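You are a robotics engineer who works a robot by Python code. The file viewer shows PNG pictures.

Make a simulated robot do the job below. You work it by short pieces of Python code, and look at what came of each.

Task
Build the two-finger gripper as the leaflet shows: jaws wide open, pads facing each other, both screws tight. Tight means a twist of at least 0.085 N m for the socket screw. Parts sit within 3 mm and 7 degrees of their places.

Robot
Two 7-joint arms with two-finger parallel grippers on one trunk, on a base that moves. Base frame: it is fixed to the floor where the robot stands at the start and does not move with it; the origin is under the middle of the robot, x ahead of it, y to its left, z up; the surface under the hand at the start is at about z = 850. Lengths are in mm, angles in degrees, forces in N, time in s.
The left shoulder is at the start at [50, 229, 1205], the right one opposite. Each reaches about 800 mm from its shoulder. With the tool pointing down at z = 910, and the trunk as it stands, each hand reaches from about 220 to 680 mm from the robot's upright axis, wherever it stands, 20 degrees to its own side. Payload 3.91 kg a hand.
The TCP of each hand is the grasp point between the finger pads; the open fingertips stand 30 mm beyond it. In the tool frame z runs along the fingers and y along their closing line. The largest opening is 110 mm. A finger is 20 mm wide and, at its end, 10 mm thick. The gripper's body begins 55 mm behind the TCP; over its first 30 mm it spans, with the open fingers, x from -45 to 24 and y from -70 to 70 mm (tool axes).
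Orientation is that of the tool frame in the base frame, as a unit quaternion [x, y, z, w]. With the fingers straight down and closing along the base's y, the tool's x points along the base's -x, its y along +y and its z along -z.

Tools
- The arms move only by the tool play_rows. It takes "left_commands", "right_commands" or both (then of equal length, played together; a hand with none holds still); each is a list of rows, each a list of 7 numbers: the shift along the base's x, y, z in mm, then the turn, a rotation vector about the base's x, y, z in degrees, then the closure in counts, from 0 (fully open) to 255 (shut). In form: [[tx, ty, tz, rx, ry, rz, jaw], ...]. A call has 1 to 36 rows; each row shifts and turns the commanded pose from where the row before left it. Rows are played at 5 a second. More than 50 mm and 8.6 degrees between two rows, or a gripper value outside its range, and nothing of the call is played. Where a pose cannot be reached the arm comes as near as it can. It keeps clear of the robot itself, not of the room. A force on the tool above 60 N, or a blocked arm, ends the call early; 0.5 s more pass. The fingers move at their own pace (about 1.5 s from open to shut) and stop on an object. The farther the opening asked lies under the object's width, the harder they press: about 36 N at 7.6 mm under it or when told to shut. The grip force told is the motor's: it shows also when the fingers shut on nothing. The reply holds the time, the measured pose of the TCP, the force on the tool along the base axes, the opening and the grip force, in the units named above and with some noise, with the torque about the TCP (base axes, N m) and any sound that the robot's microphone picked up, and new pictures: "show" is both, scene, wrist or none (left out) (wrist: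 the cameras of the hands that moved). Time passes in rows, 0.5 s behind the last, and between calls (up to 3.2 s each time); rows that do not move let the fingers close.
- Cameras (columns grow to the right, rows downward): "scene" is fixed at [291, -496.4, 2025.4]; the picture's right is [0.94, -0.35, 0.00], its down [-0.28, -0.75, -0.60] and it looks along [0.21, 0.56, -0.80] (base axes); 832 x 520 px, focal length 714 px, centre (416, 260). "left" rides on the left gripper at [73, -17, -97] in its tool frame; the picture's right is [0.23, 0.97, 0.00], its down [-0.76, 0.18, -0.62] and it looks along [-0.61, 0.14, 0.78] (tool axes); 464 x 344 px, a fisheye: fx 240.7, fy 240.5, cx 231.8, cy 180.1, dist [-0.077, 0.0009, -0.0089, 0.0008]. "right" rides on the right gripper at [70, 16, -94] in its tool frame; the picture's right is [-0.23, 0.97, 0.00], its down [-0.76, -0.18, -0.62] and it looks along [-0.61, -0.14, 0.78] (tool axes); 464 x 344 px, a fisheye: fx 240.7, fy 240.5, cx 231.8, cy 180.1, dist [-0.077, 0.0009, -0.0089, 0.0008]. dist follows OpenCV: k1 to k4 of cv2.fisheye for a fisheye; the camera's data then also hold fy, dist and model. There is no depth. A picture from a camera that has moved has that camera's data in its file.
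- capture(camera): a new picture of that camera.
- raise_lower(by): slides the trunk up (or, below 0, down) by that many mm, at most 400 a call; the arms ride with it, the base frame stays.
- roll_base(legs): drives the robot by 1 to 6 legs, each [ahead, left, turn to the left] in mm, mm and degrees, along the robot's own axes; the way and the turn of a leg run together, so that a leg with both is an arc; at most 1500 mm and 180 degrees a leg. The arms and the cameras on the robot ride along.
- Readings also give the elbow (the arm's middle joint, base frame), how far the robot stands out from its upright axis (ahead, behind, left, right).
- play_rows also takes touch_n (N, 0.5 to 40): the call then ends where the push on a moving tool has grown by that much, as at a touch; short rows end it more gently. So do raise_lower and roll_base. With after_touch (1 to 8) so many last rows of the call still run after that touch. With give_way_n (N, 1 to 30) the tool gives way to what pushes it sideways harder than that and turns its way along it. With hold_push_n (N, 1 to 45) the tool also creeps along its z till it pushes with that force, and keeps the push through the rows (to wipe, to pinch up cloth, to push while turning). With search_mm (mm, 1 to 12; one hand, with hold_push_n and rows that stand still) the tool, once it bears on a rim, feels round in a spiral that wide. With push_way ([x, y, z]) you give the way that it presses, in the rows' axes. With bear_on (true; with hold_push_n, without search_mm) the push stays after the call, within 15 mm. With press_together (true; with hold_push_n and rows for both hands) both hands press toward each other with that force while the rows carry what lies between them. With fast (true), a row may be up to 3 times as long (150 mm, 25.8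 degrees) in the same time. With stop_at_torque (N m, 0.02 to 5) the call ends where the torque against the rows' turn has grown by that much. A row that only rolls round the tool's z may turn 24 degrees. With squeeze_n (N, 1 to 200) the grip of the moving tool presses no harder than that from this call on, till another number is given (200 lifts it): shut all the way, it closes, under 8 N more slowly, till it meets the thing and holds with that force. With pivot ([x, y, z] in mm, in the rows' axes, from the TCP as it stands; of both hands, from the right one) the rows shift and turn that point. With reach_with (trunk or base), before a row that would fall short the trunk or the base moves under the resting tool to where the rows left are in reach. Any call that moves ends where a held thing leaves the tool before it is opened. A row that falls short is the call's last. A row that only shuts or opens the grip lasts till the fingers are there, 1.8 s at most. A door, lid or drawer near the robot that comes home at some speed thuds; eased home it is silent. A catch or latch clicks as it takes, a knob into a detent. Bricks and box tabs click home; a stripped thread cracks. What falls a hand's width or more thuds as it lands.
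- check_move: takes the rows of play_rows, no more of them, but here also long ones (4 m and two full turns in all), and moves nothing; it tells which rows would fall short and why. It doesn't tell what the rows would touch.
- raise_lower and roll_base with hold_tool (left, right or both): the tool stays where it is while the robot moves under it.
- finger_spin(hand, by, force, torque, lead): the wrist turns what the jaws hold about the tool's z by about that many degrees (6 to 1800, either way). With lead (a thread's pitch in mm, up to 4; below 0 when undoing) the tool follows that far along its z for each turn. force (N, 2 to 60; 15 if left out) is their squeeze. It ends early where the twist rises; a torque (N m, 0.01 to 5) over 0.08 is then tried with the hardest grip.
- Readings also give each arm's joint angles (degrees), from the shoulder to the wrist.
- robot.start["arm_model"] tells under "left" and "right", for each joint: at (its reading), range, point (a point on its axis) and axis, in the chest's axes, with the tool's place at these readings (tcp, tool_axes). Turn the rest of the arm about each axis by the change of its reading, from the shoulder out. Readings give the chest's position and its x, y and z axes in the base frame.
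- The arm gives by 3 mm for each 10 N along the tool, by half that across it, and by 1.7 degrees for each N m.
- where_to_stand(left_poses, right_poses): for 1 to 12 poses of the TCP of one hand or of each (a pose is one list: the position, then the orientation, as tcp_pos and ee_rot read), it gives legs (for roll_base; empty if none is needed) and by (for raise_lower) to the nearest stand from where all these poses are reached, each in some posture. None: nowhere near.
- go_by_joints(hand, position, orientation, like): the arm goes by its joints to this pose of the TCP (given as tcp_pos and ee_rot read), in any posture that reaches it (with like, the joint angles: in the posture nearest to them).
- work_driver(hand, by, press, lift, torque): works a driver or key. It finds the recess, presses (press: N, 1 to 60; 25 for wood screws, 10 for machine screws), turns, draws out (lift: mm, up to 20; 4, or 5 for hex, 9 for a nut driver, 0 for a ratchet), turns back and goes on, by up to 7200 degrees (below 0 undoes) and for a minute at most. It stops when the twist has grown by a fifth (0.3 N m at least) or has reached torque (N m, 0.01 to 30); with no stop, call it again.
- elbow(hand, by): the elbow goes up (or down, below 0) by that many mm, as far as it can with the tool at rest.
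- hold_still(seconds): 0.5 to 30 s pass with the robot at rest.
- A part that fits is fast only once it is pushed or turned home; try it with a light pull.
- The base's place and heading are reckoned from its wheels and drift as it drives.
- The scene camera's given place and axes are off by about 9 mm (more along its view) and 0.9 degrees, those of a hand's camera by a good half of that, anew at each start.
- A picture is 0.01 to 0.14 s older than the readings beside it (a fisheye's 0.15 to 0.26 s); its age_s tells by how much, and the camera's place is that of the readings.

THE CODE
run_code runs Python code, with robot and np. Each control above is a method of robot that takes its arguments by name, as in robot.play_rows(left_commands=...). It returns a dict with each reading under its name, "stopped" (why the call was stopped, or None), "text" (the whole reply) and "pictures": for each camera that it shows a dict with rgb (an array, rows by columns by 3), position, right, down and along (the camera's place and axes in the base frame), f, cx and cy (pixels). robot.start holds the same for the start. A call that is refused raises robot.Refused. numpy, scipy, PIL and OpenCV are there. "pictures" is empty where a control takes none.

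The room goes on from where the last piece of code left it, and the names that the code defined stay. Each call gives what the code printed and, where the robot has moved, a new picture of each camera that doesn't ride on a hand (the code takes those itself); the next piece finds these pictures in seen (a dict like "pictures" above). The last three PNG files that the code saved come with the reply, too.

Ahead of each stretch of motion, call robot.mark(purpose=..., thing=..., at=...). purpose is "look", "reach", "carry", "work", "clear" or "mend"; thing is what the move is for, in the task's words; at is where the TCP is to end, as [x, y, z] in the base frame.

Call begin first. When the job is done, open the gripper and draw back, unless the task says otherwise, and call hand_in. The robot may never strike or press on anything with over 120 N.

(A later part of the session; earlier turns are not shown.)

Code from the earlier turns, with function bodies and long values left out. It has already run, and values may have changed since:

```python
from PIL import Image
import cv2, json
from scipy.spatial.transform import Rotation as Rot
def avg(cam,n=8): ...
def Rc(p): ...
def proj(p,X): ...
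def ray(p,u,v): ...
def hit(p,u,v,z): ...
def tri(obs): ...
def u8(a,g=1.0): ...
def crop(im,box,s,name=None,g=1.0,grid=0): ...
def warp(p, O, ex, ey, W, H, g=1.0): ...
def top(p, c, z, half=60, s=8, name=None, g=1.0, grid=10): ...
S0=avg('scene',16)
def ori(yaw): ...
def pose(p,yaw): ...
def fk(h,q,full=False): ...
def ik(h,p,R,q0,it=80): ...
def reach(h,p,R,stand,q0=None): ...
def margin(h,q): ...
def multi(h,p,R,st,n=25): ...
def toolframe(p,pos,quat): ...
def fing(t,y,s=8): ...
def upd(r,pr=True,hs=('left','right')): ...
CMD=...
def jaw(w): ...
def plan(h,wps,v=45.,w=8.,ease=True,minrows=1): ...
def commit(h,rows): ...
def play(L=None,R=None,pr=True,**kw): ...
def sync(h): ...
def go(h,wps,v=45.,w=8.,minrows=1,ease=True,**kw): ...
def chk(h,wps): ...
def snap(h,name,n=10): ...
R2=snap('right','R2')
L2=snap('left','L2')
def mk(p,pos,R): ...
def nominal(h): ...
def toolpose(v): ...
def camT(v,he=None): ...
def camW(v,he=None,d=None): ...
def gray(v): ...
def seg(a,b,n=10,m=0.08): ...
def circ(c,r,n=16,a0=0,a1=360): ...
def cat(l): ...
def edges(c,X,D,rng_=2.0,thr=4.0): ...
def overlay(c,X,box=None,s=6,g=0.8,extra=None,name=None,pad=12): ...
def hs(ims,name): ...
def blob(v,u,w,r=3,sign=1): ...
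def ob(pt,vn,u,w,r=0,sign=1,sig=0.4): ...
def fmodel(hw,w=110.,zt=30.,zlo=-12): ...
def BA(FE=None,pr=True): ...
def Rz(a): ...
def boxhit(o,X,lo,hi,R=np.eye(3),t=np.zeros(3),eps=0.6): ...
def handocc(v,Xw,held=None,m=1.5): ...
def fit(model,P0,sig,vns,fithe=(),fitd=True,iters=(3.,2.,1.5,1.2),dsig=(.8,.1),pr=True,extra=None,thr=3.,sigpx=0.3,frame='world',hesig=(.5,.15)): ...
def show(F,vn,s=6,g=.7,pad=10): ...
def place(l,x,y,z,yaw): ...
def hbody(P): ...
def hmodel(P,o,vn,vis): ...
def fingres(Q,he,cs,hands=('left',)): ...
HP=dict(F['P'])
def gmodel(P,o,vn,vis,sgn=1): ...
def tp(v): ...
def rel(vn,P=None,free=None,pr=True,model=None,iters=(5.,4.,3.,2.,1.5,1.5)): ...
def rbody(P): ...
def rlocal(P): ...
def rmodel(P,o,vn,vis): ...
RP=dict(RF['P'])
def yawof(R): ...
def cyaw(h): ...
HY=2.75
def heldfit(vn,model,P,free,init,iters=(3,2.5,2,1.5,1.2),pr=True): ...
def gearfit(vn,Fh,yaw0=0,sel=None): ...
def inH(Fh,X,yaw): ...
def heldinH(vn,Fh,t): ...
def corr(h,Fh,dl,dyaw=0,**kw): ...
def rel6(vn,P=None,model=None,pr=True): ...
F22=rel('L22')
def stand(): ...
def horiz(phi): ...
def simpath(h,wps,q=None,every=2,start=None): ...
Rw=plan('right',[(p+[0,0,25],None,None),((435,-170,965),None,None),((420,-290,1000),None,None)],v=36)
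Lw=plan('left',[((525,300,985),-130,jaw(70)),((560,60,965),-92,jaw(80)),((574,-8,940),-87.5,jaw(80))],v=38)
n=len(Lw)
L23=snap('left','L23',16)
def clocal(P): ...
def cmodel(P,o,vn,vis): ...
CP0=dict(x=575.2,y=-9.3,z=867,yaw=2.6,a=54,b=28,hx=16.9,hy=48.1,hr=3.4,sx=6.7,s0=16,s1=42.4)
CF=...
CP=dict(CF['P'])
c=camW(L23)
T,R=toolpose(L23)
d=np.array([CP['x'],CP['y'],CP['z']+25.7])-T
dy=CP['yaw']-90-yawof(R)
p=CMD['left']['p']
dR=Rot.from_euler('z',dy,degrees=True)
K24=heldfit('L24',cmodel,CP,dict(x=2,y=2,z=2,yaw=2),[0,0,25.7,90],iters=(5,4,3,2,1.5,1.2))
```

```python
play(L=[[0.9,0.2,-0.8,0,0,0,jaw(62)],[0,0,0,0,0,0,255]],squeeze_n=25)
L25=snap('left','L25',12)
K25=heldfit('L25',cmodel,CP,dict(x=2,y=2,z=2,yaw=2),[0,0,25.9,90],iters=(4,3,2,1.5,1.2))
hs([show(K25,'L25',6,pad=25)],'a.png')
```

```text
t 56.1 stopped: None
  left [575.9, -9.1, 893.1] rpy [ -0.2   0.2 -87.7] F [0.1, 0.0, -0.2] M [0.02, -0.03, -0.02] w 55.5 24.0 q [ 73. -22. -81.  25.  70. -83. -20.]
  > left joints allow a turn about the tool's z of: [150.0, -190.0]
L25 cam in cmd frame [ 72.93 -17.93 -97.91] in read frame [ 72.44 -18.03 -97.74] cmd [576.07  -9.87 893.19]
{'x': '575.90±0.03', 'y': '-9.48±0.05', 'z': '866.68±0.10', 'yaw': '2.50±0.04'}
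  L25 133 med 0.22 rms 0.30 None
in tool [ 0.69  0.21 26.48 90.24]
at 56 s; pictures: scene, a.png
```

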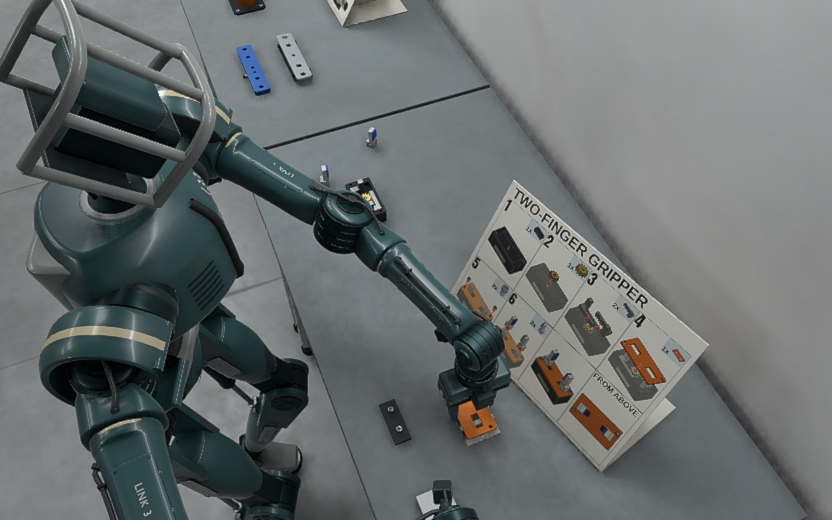

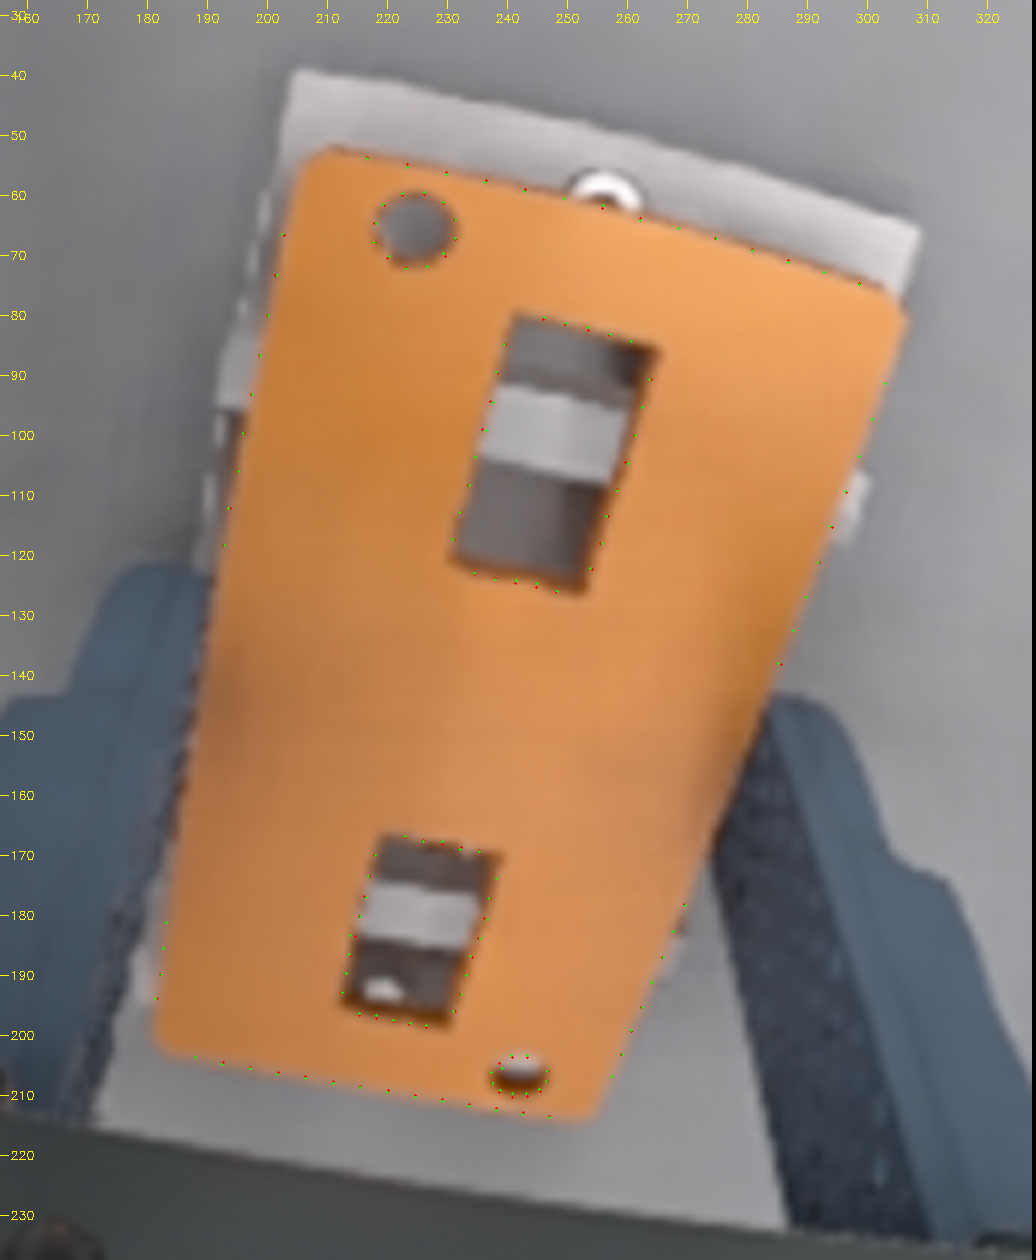

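```python
HW1=np.array([549.0,513.0,880.3])
robot.mark(purpose='carry',thing='cover',at=[549,513,910])
p=CMD['left']['p']
wps=[(p+[-3,6,30],None,None),((550,150,950),None,None),(HW1+Rz(HY)@[0,-55,0]+[0,0,60],HY-90.2,None)]
go('left',wps,v=40)
L26=snap('left','L26',16)
CHELD=[([-56,-30,25],[56,30,31])];L26['held']=CHELD
def posts(y1=33.5,y2=-34): return [([-7,y1-7,-9],[7,y1+7,20]),([-7,y2-7,-9],[7,y2+7,20]),([-22.5,-41,-10],[22.5,41,-0.5])]
L26['hocc']=posts()
HP.update(x=549,y=513)
F26=rel('L26');K26=heldfit('L26',cmodel,CP,dict(x=2,y=2,z=2,yaw=2),[0.7,0.2,26.5,90.2],iters=(3,2,1.5,1.2))
CT=K26['tool'];print(heldinH('L26',F26,CT))
hs([show(F26,'L26',7,pad=25),show(K26,'L26',5)],'a.png')
```

```text
t 59.4 stopped: None
  left [551.4, 458.5, 938.2] rpy [ -0.5   0.2 -87.3] F [0.0, 0.9, -0.6] M [0.0, 0.0, 0.02] w 55.5 23.5 q [ 64.  76. -77. 124.  78. -84. -20.]
  > left joints allow a turn about the tool's z of: [150.0, -190.0]
L26 cam in cmd frame [ 72.47 -17.03 -97.1 ] in read frame [ 72.36 -17.49 -98.84] cmd [551.64 458.06 940.3 ]
{'x': '552.20±0.08', 'y': '512.23±0.17', 'z': '876.54±0.29', 'yaw': '2.52±0.18'}
  L26 47 med 0.23 rms 0.42 None
{'x': '551.87±0.03', 'y': '457.77±0.05', 'z': '913.20±0.10', 'yaw': '3.04±0.05'}
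  L26 133 med 0.21 rms 0.36 None
in tool [ 0.69  0.17 26.33 90.24]
[ -2.74 -54.38  36.66   0.51]
at 59 s; pictures: scene, a.png
```

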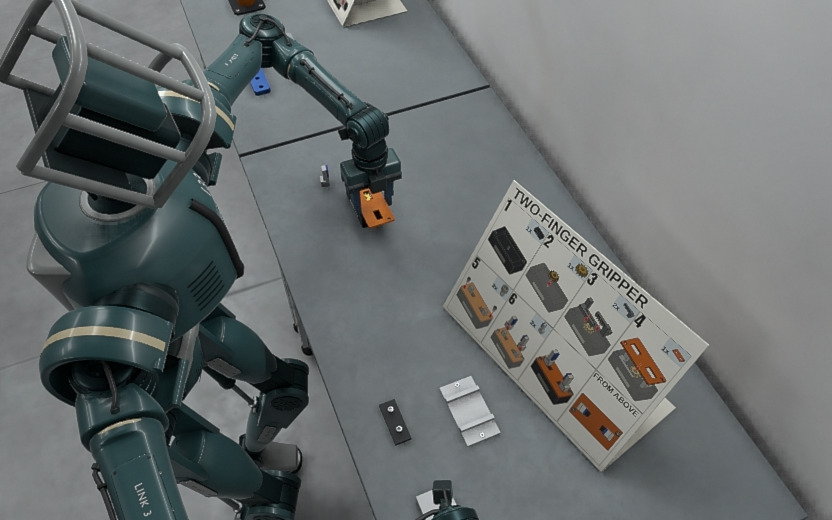

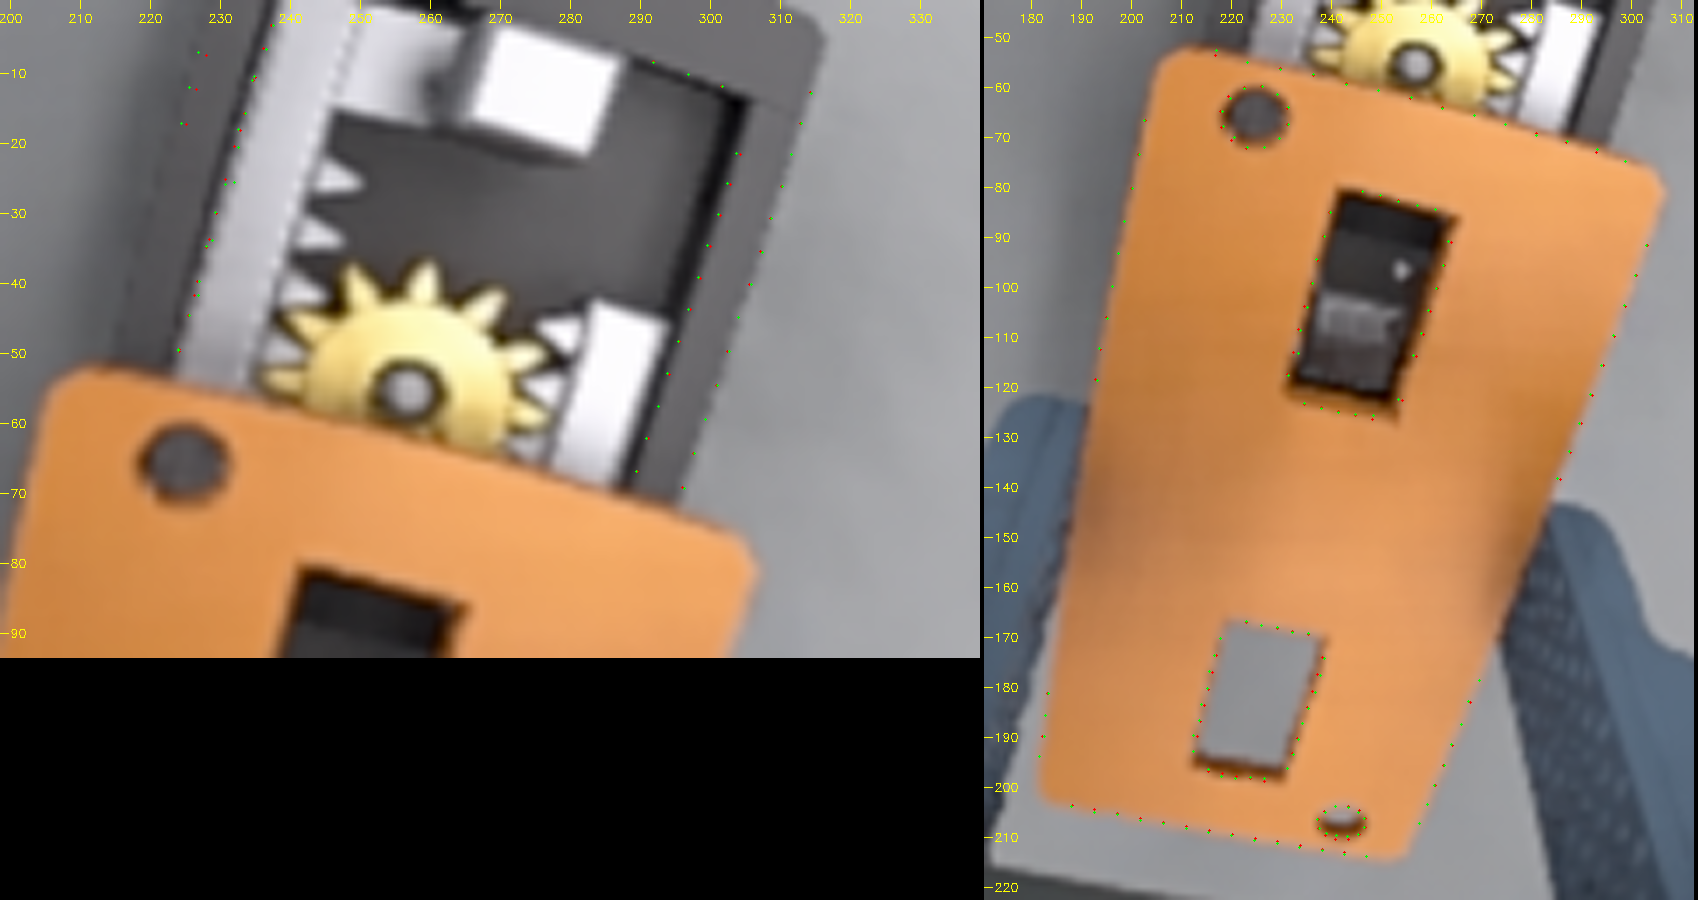

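```python
c=camW(L26);pin=hit(c,*blob(L26,256.8,55.5,3),879.6);print(pin)
Q=dict(HP);Q.update(x=pin[0],y=pin[1],z=880.6)
F26=fit(hmodel,Q,dict(x=1,y=1,z=1,yaw=.5),['L26'],fitd=False,iters=(1.5,1.2,1.2),thr=2)
cur=heldinH('L26',F26,CT);print(cur)
hs([show(F26,'L26',9,pad=15)],'a.png')
top(c,(550,525),880.5,(40,45),12,'b.png',g=.7)
```

```text
[551.13 512.14 879.6 ]
{'x': '550.94±0.06', 'y': '511.51±0.15', 'z': '881.09±0.21', 'yaw': '2.63±0.15'}
  L26 53 med 0.19 rms 0.25 None
[ -1.54 -53.72  32.11   0.41]
at 59 s; pictures: a.png, b.png
```

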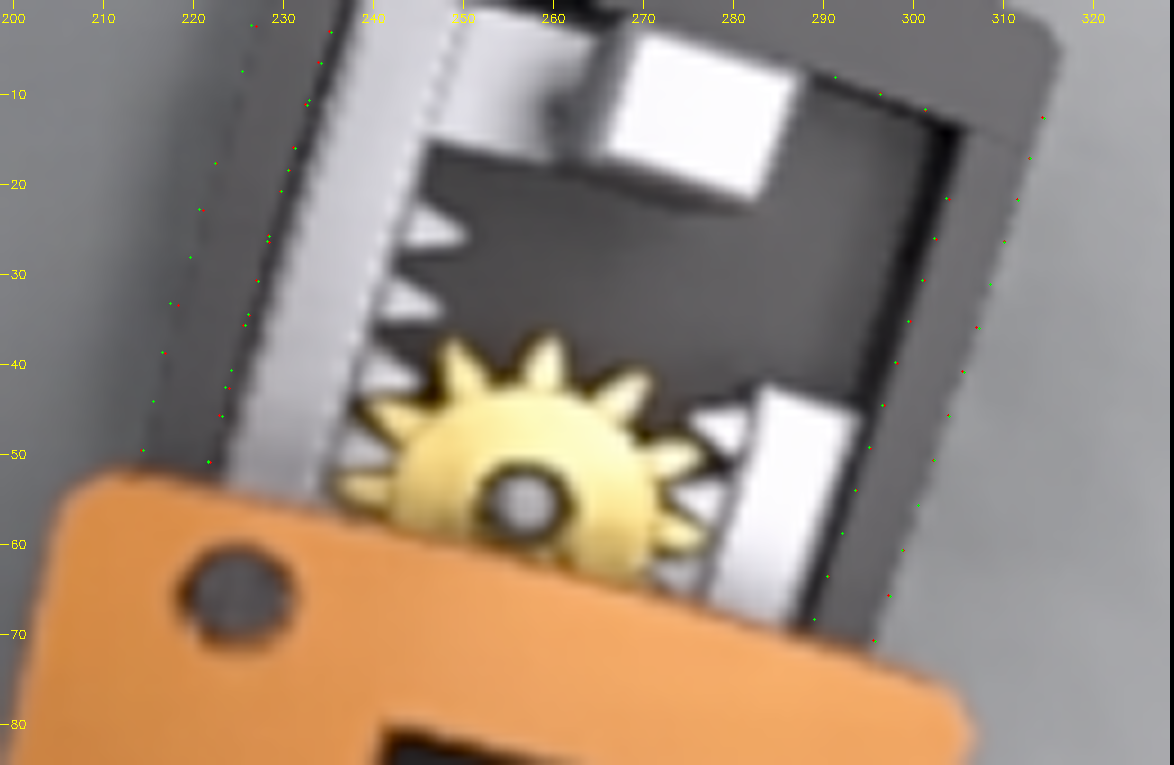

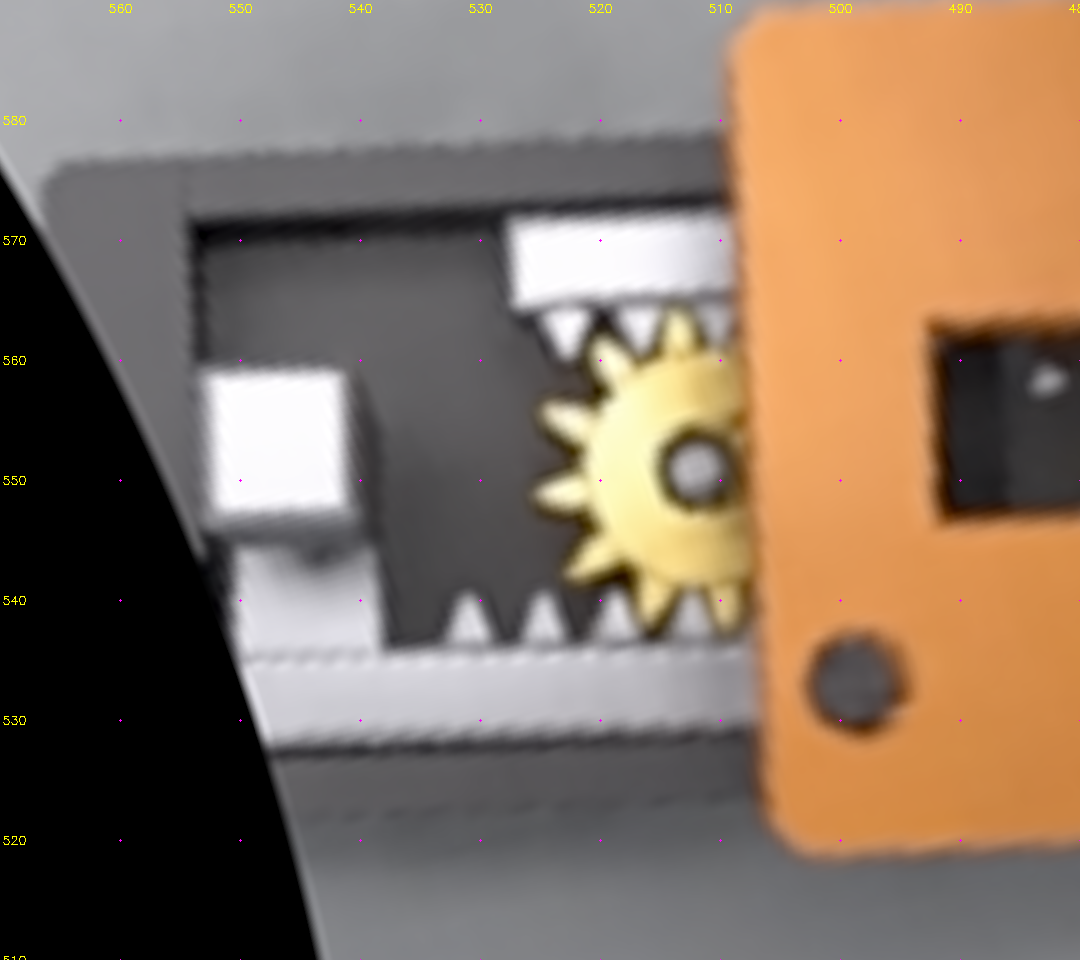

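```python
d=Rz(2.7)@[-cur[0],-cur[1]+0.2,0];p=CMD['left']['p'];dR=Rot.from_euler('z',-0.3,degrees=True)
go('left',[(p+d*0.85+[0,0,-2.5],dR*CMD['left']['R'],None),(p+d+[0,0,25.5-cur[2]],None,None)],v=14)
L27=snap('left','L27',16);L27['held']=CHELD;L27['hocc']=posts()
K27=heldfit('L27',cmodel,CP,dict(x=2,y=2,z=2,yaw=2),[0.7,0.2,26.4,90.2],iters=(2,1.5,1.2))
crop(L27,(165,30,325,230),6,'a.png',grid=10,g=.7)
Q=K27['P'];top(camW(L27),(Q['x'],Q['y']),Q['z']-6,(40,70),11,'b.png',g=.7)
```

```text
t 60.7 stopped: None
  left [551.4, 512.9, 933.6] rpy [ -0.5   0.2 -87.3] F [-0.5, 0.1, -0.5] M [0.03, 0.01, 0.01] w 55.5 23.7 q [ 61.  85. -77. 123.  80. -79. -29.]
  > left joints allow a turn about the tool's z of: [140.0, -200.0]
L27 cam in cmd frame [ 73.26 -17.87 -97.91] in read frame [ 72.82 -18.96 -97.62] cmd [550.63 512.   933.69]
{'x': '550.28±0.04', 'y': '513.22±0.06', 'z': '907.29±0.10', 'yaw': '2.99±0.05'}
  L27 133 med 0.29 rms 0.39 None
in tool [ 0.92  0.12 26.2  90.25]
at 61 s; pictures: scene, a.png, b.png
```

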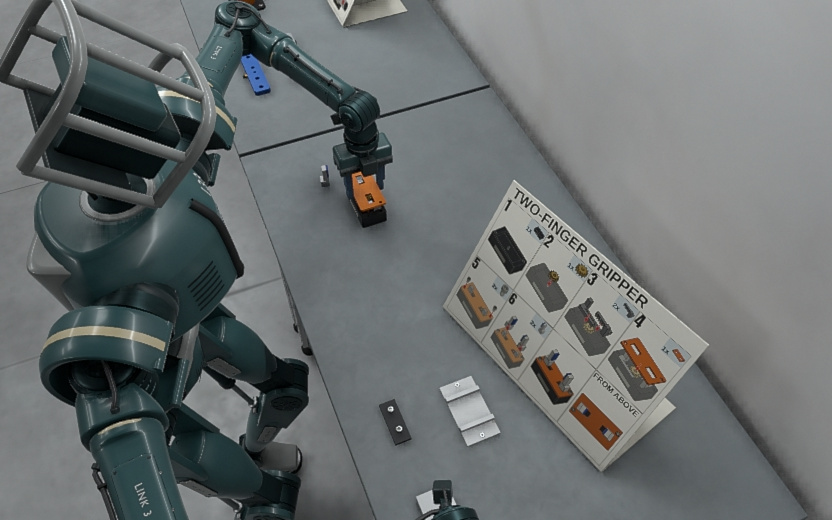

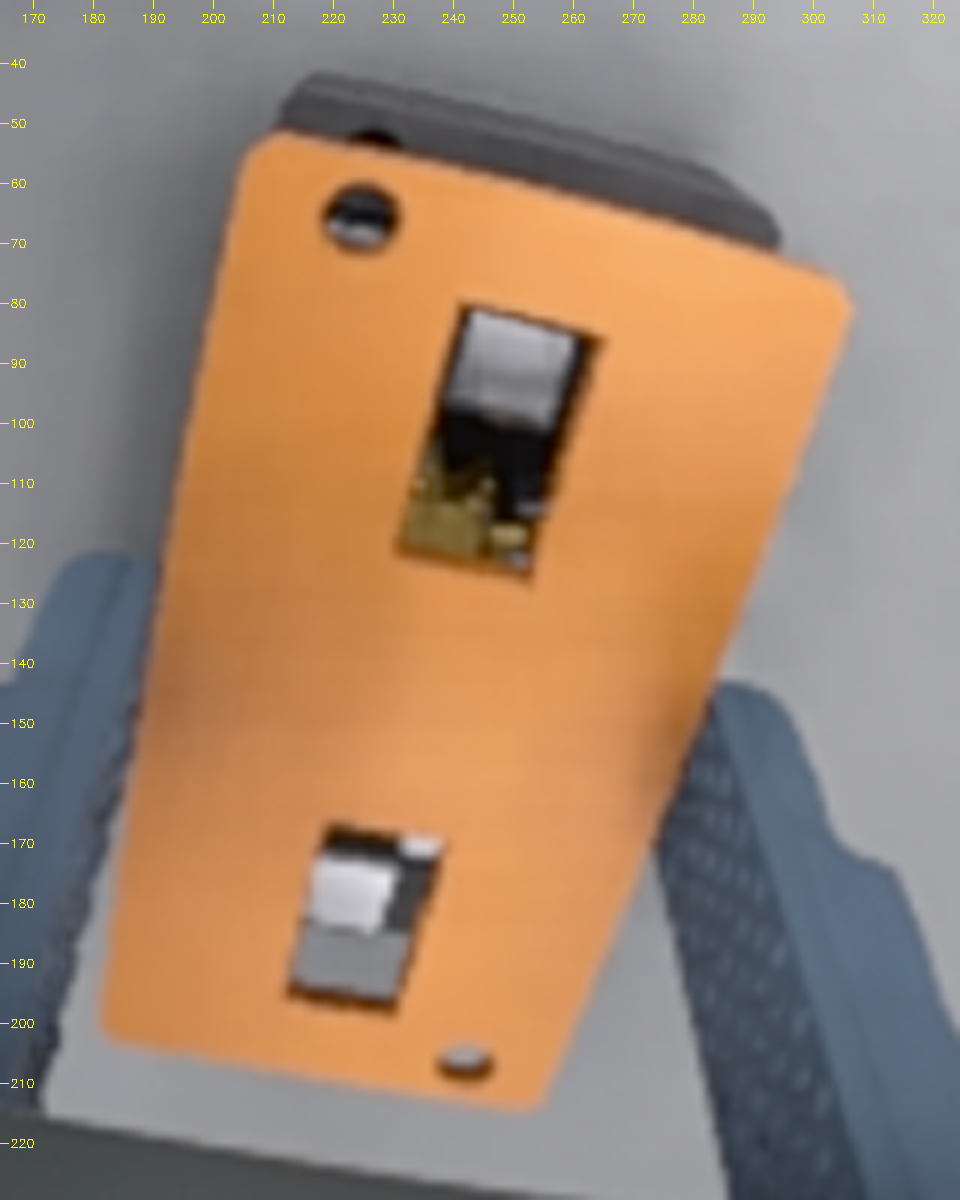

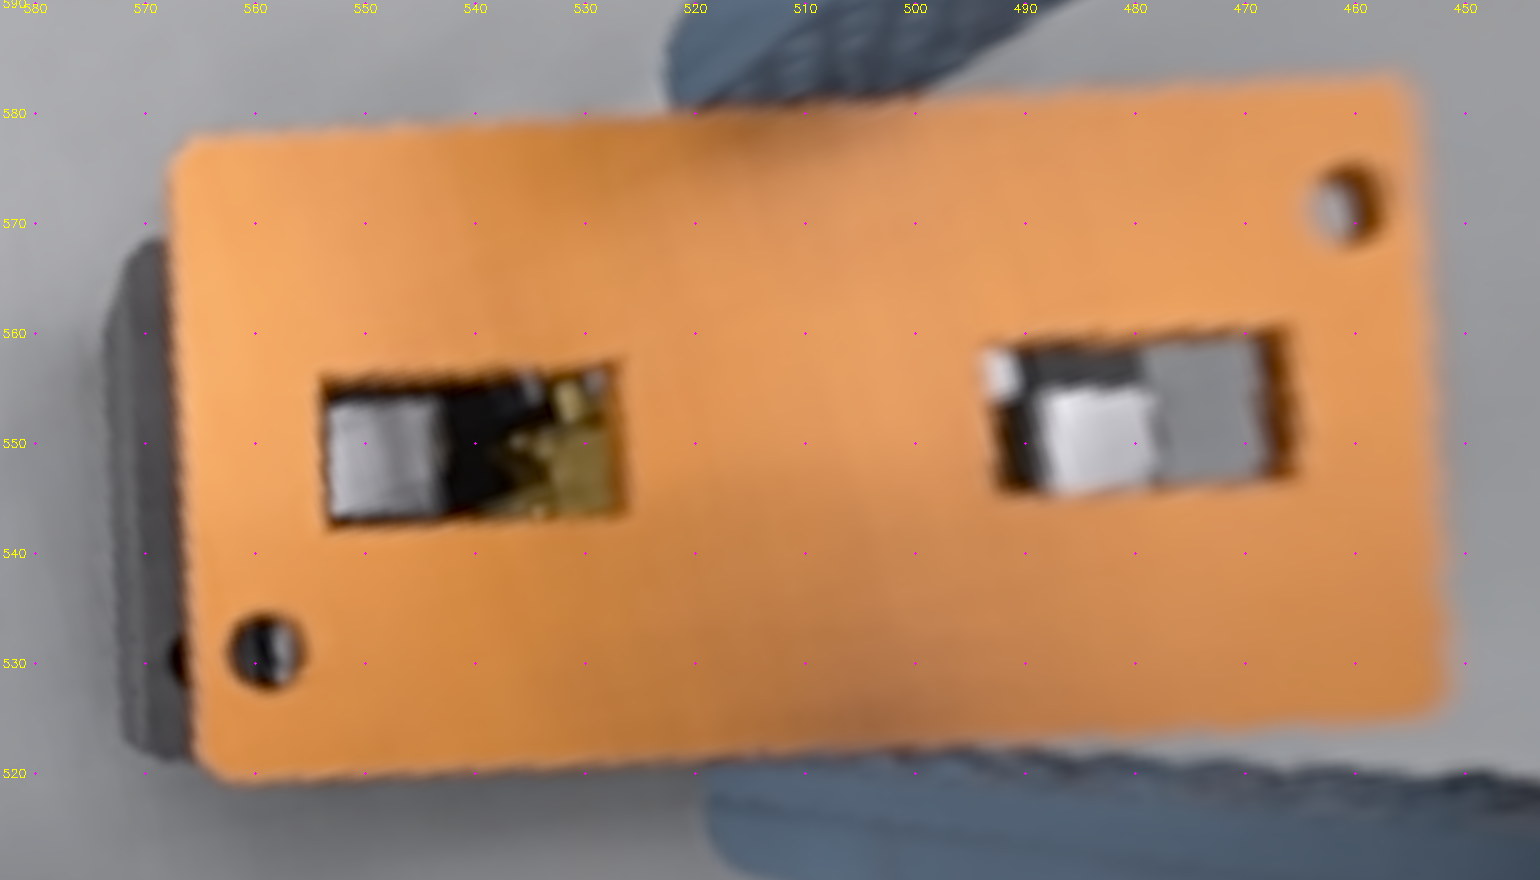

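```python
Hh=F22['P'];RK={}
for nm,loc,yw in [('r1',(0,33.4),0),('r2',(0,-34),180)]:
    Q=dict(RP);w=np.array([Hh['x'],Hh['y'],0])+Rz(Hh['yaw'])@[loc[0],loc[1],0];Q.update(x=w[0],y=w[1],z=Hh['z']-9,yaw=Hh['yaw']+yw)
    Fr=fit(rmodel,Q,dict(x=1,y=1,z=.5,yaw=1),['L22'],fitd=False,iters=(2,1.5,1.2),pr=False);RK[nm]=inH(F22,[Fr['P'][k] for k in 'xyz'],Fr['P']['yaw']);print(nm,RK[nm])
c=camW(L27);Q=K27['P']
hs([top(c,(549,547),z,(16,16),14,g=.7,grid=5) for z in (901,899.5)]+[top(c,(552,481),z,(16,16),14,g=.7,grid=5) for z in (901,899.5)],'a.png')
top(c,(549,562),880.5,(36,16),14,'b.png',g=.6,grid=5)
top(F22['cs']['L22'],(Hh['x'],Hh['y']),Hh['z']+19.2,(20,50),14,'c.png',g=.7,grid=5)
```

```text
r1 [ 0.93 33.11 -9.31 -0.67]
r2 [ -0.26 -34.28  -7.99 180.32]
at 61 s; pictures: a.png, b.png, c.png
```

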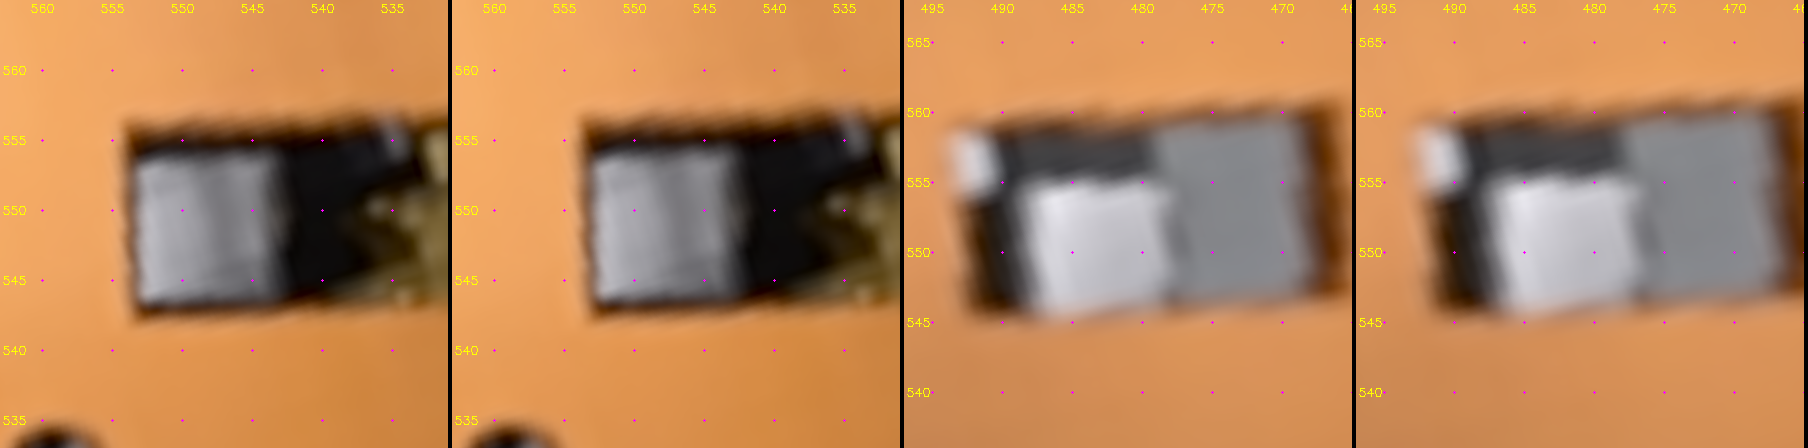

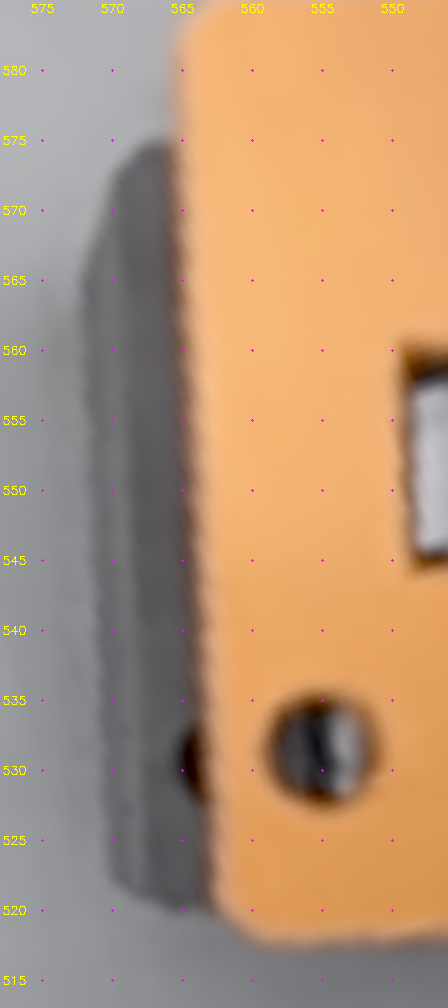

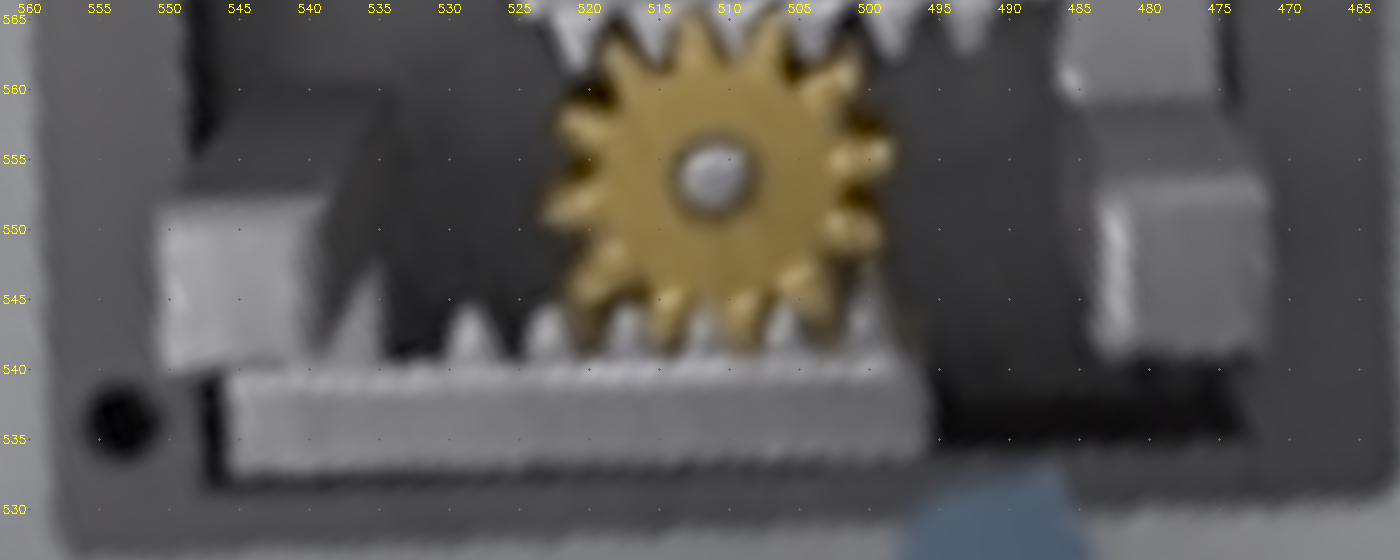

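```python
rows=[[-0.2,1.15,-2.5,0.25,0,-0.25,255],[0,0,-2.5,0,0,0,255]]+[[0,0,-1.5,0,0,0,255]]*4+[[0,0,-3.3,0,0,0,255]]*3
r=play(L=rows,touch_n=4)
L28=snap('left','L28',16);L28['held']=CHELD;L28['hocc']=posts()
K28=heldfit('L28',cmodel,CP,dict(x=2,y=2,z=2,yaw=2),[0.7,0.2,26.4,90.2],iters=(2,1.5,1.2))
crop(L28,(165,30,325,230),6,'a.png',grid=10,g=.7)
Q=K28['P'];top(camW(L28),(Q['x'],Q['y']+45),Q['z']-8,(36,22),14,'b.png',g=.6,grid=5)
```

```text
t 62.9 stopped: None
  left [550.5, 513.0, 913.2] rpy [ -0.3   0.8 -87.7] F [-0.1, -0.1, 0.6] M [-0.02, -0.01, -0.01] w 55.5 24.0 q [ 59.  84. -78. 122.  77. -76. -28.]
  > left joints allow a turn about the tool's z of: [140.0, -200.0]
L28 cam in cmd frame [ 72.15 -18.03 -97.7 ] in read frame [ 73.34 -18.29 -96.47] cmd [550.43 513.15 912.79]
{'x': '550.47±0.03', 'y': '513.42±0.06', 'z': '886.17±0.10', 'yaw': '2.50±0.05'}
  L28 129 med 0.21 rms 0.39 None
in tool [ 0.88  0.12 26.24 90.16]
at 63 s; pictures: scene, a.png, b.png
```

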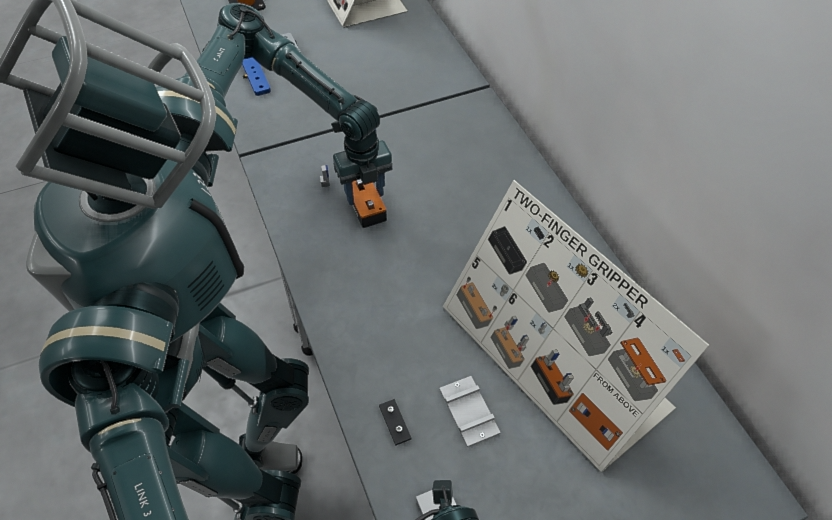

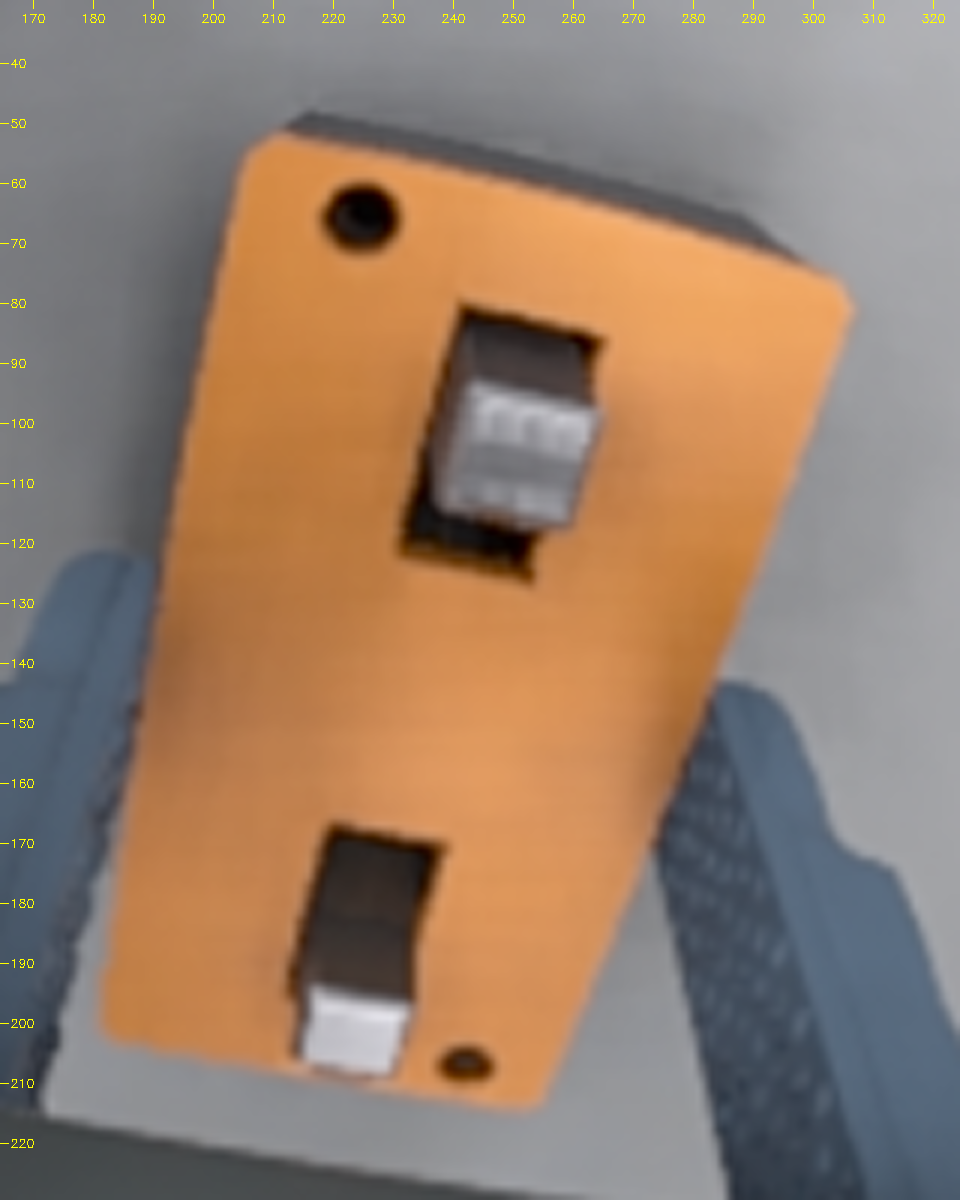

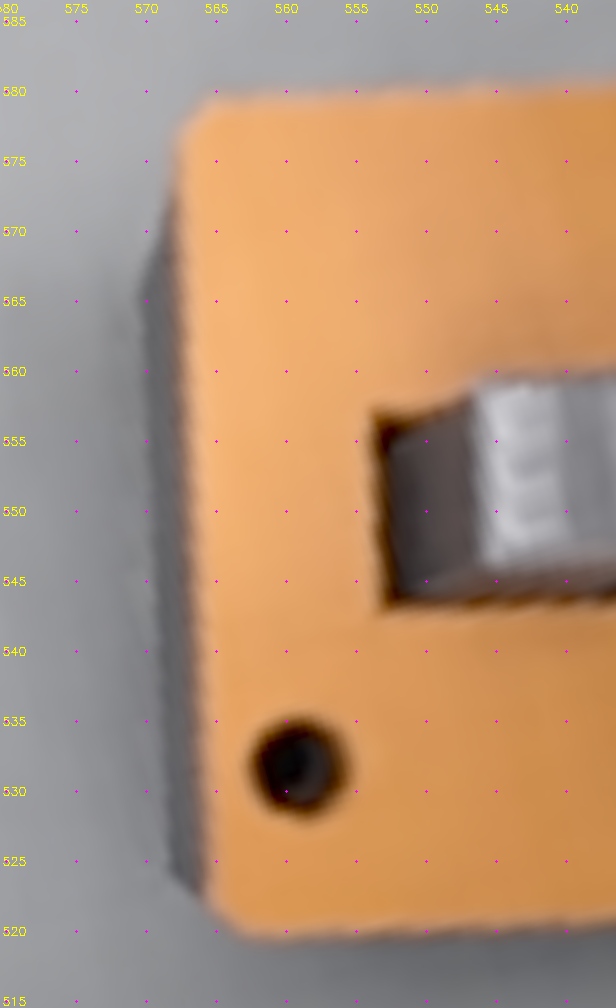

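```python
c=camW(L28);Q=K28['P'];print(c['position'])
def drawn(c,box,s,g,polys,gain=1):
    o=crop(np.clip(c['rgb']*gain,0,255),box,s,g=g,grid=5).copy()
    for X,col in polys:
        for u,v in proj(c,X): cv2.circle(o,(int(round((u-box[0]+.5)*s-.5)),int(round((v-box[1]+.5)*s-.5))),1,col,-1)
    return o
def hp(z,Q=Q,r=3.05): return place([circ([s*17,-s*48.1,0],r,24) for s in(-1,1)],Q['x'],Q['y'],z,Q['yaw'])[0]
bot=place([seg([-28,54,0],[28,54,0],20,0),seg([-28,54,0],[-28,54,31],10,0),seg([28,54,0],[28,54,31],10,0)],Q['x'],Q['y'],847.5,Q['yaw'])[0]
pl=[(hp(878.7),(0,255,0)),(hp(Q['z'],r=3.55),(255,0,0)),(bot,(0,255,255))]
hs([drawn(c,(200,42,310,85),10,.6,pl,1.5),drawn(c,(230,195,255,218),16,.6,pl,2)],'a.png')
drawn(c,(213,55,237,77),25,.6,pl,4);Image.fromarray(drawn(c,(213,55,237,77),25,.6,pl,4)).save('b.png')
```

```text
[ 528.64  583.94 1011.84]
at 63 s; pictures: a.png, b.png
```

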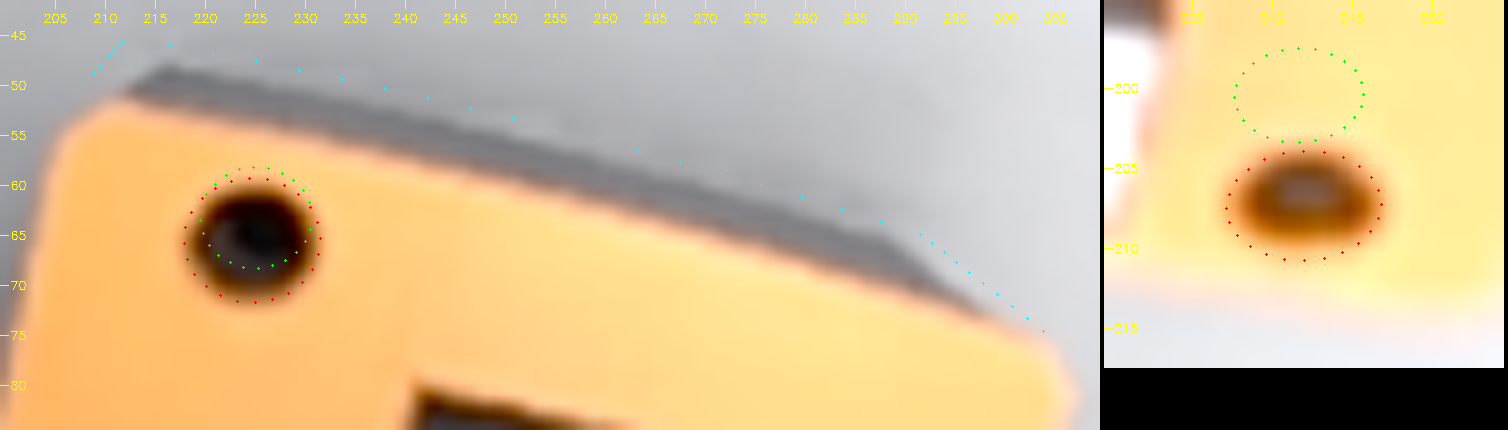

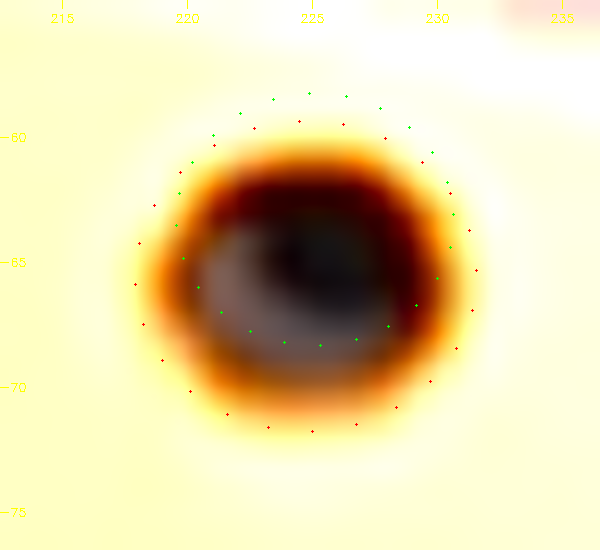

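```python
rows=[[0.6,0,-1.0,0,-0.3,0.1,255]]+[[0,0,-1.0,0,0,0,255]]*6
r=play(L=rows,touch_n=4)
L29=snap('left','L29',16);L29['held']=CHELD
K29=heldfit('L29',cmodel,CP,dict(x=2,y=2,z=2,yaw=2),[0.7,0.2,26.4,90.2],iters=(2,1.5,1.2))
c=camW(L29);Q=K29['P']
bot=place([seg([-28,54,0],[28,54,0],20,0),seg([-28,54,0],[-28,54,31],10,0),seg([28,54,0],[28,54,31],10,0)],Q['x'],Q['y'],Q['z']-34.5,Q['yaw'])[0]
pl=[(hp(Q['z']-3.5,Q),(0,255,0)),(hp(Q['z'],Q,r=3.55),(255,0,0)),(bot,(0,255,255))]
hs([drawn(c,(200,42,310,85),10,.6,pl,1.5),drawn(c,(230,195,255,218),16,.6,pl,2)],'a.png')
Image.fromarray(drawn(c,(213,55,237,77),25,.6,pl,4)).save('b.png')
```

```text
t 64.0 stopped: stopped in row 3 (left hand): the force on the tool changed by as much as was asked; the commanded pose now lies on the row's line, as far along as the tool got
  left [549.8, 513.9, 913.1] rpy [  0.2   0.5 -87.6] F [-0.3, -0.1, 1.1] M [-0.02, 0.05, 0.05] w 55.5 23.8 q [ 59.  84. -78. 122.  76. -76. -28.]
  > left joints allow a turn about the tool's z of: [140.0, -200.0]
  > stopped in row 3 (left hand): the force on the tool changed by as much as was asked; the commanded pose now lies on the row's line, as far along as the tool got
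L29 cam in cmd frame [ 72.52 -17.08 -96.34] in read frame [ 72.52 -17.08 -96.34] cmd [549.8 513.9 913.1]
{'x': '550.62±0.03', 'y': '513.77±0.05', 'z': '885.74±0.10', 'yaw': '2.48±0.05'}
  L29 129 med 0.22 rms 0.39 None
in tool [ 0.93  0.16 26.15 90.21]
at 64 s; pictures: scene, a.png, b.png
```

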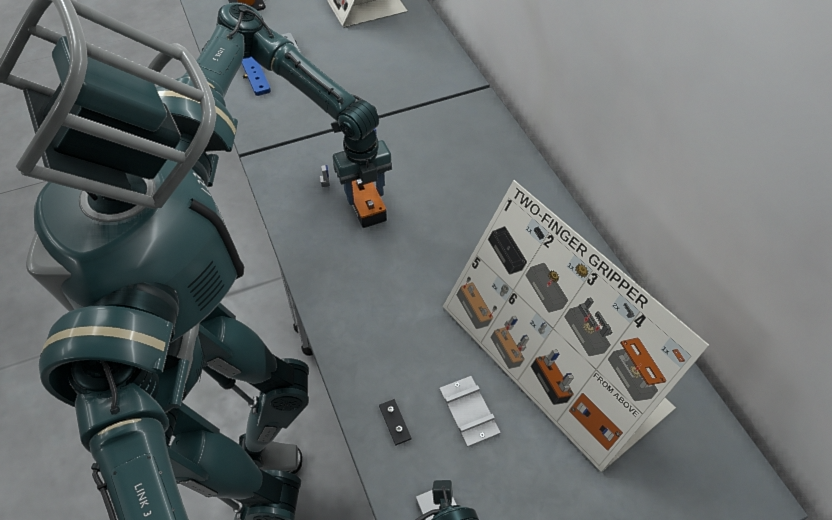

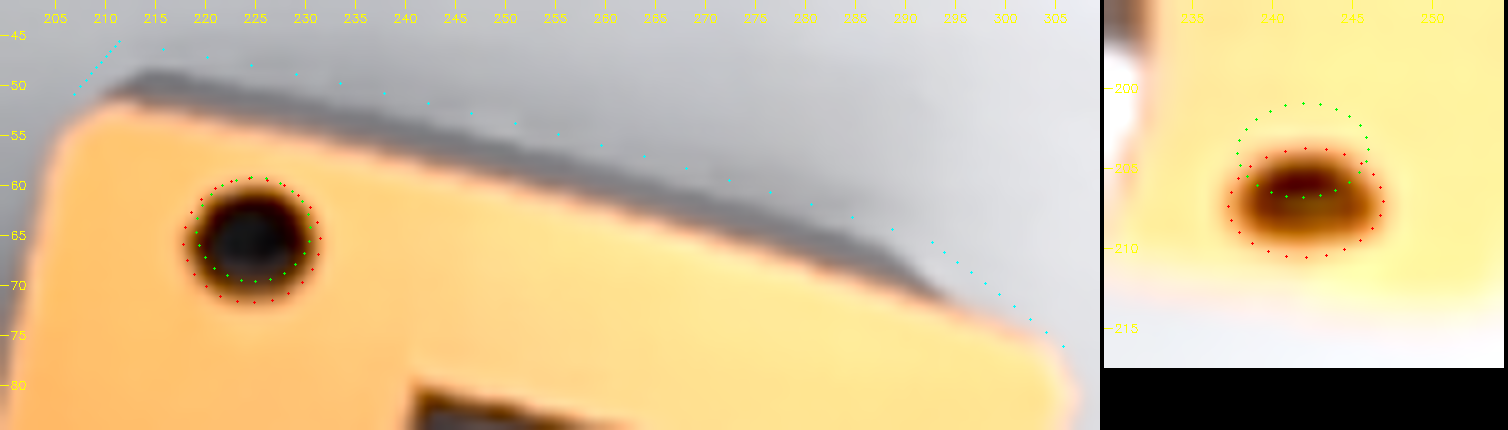

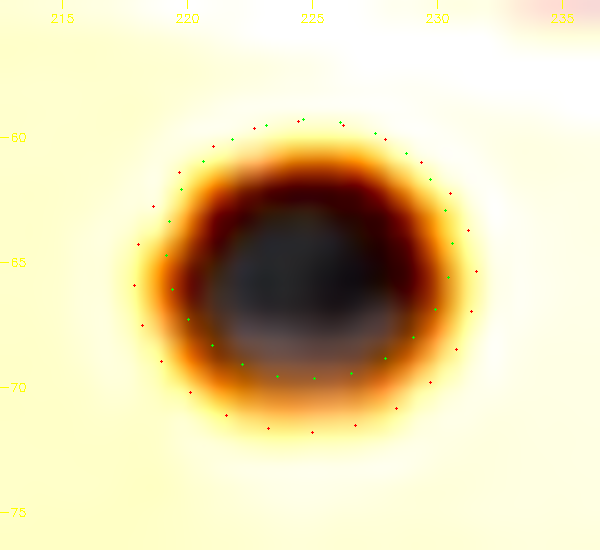

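```python
c=camW(L29);Q=K29['P']
hs([top(c,(549.5,547),z,(14,14),16,g=.8,grid=5) for z in (900,)]+[top(c,(551,479),z,(14,14),16,g=.8,grid=5) for z in (900,)]+[crop(L29,(205,160,255,218),9,grid=5,g=.7)],'a.png')
S5=avg('scene',16);hs([crop(S5,(335,165,405,235),12,g=.7,grid=10),crop(S0,(335,165,405,235),12,g=.7,grid=10)],'b.png')
cc=camW(L26);Q6=K26['P']
hs([top(cc,(Q6['x']+1.5,Q6['y']-30),Q6['z'],(12,22),20,g=.8,grid=2)],'c.png');print(cc['position'],Q6['z'])
```

```text
[ 530.15  529.44 1038.45] 913.1987980417207
at 64 s; pictures: a.png, b.png, c.png
```

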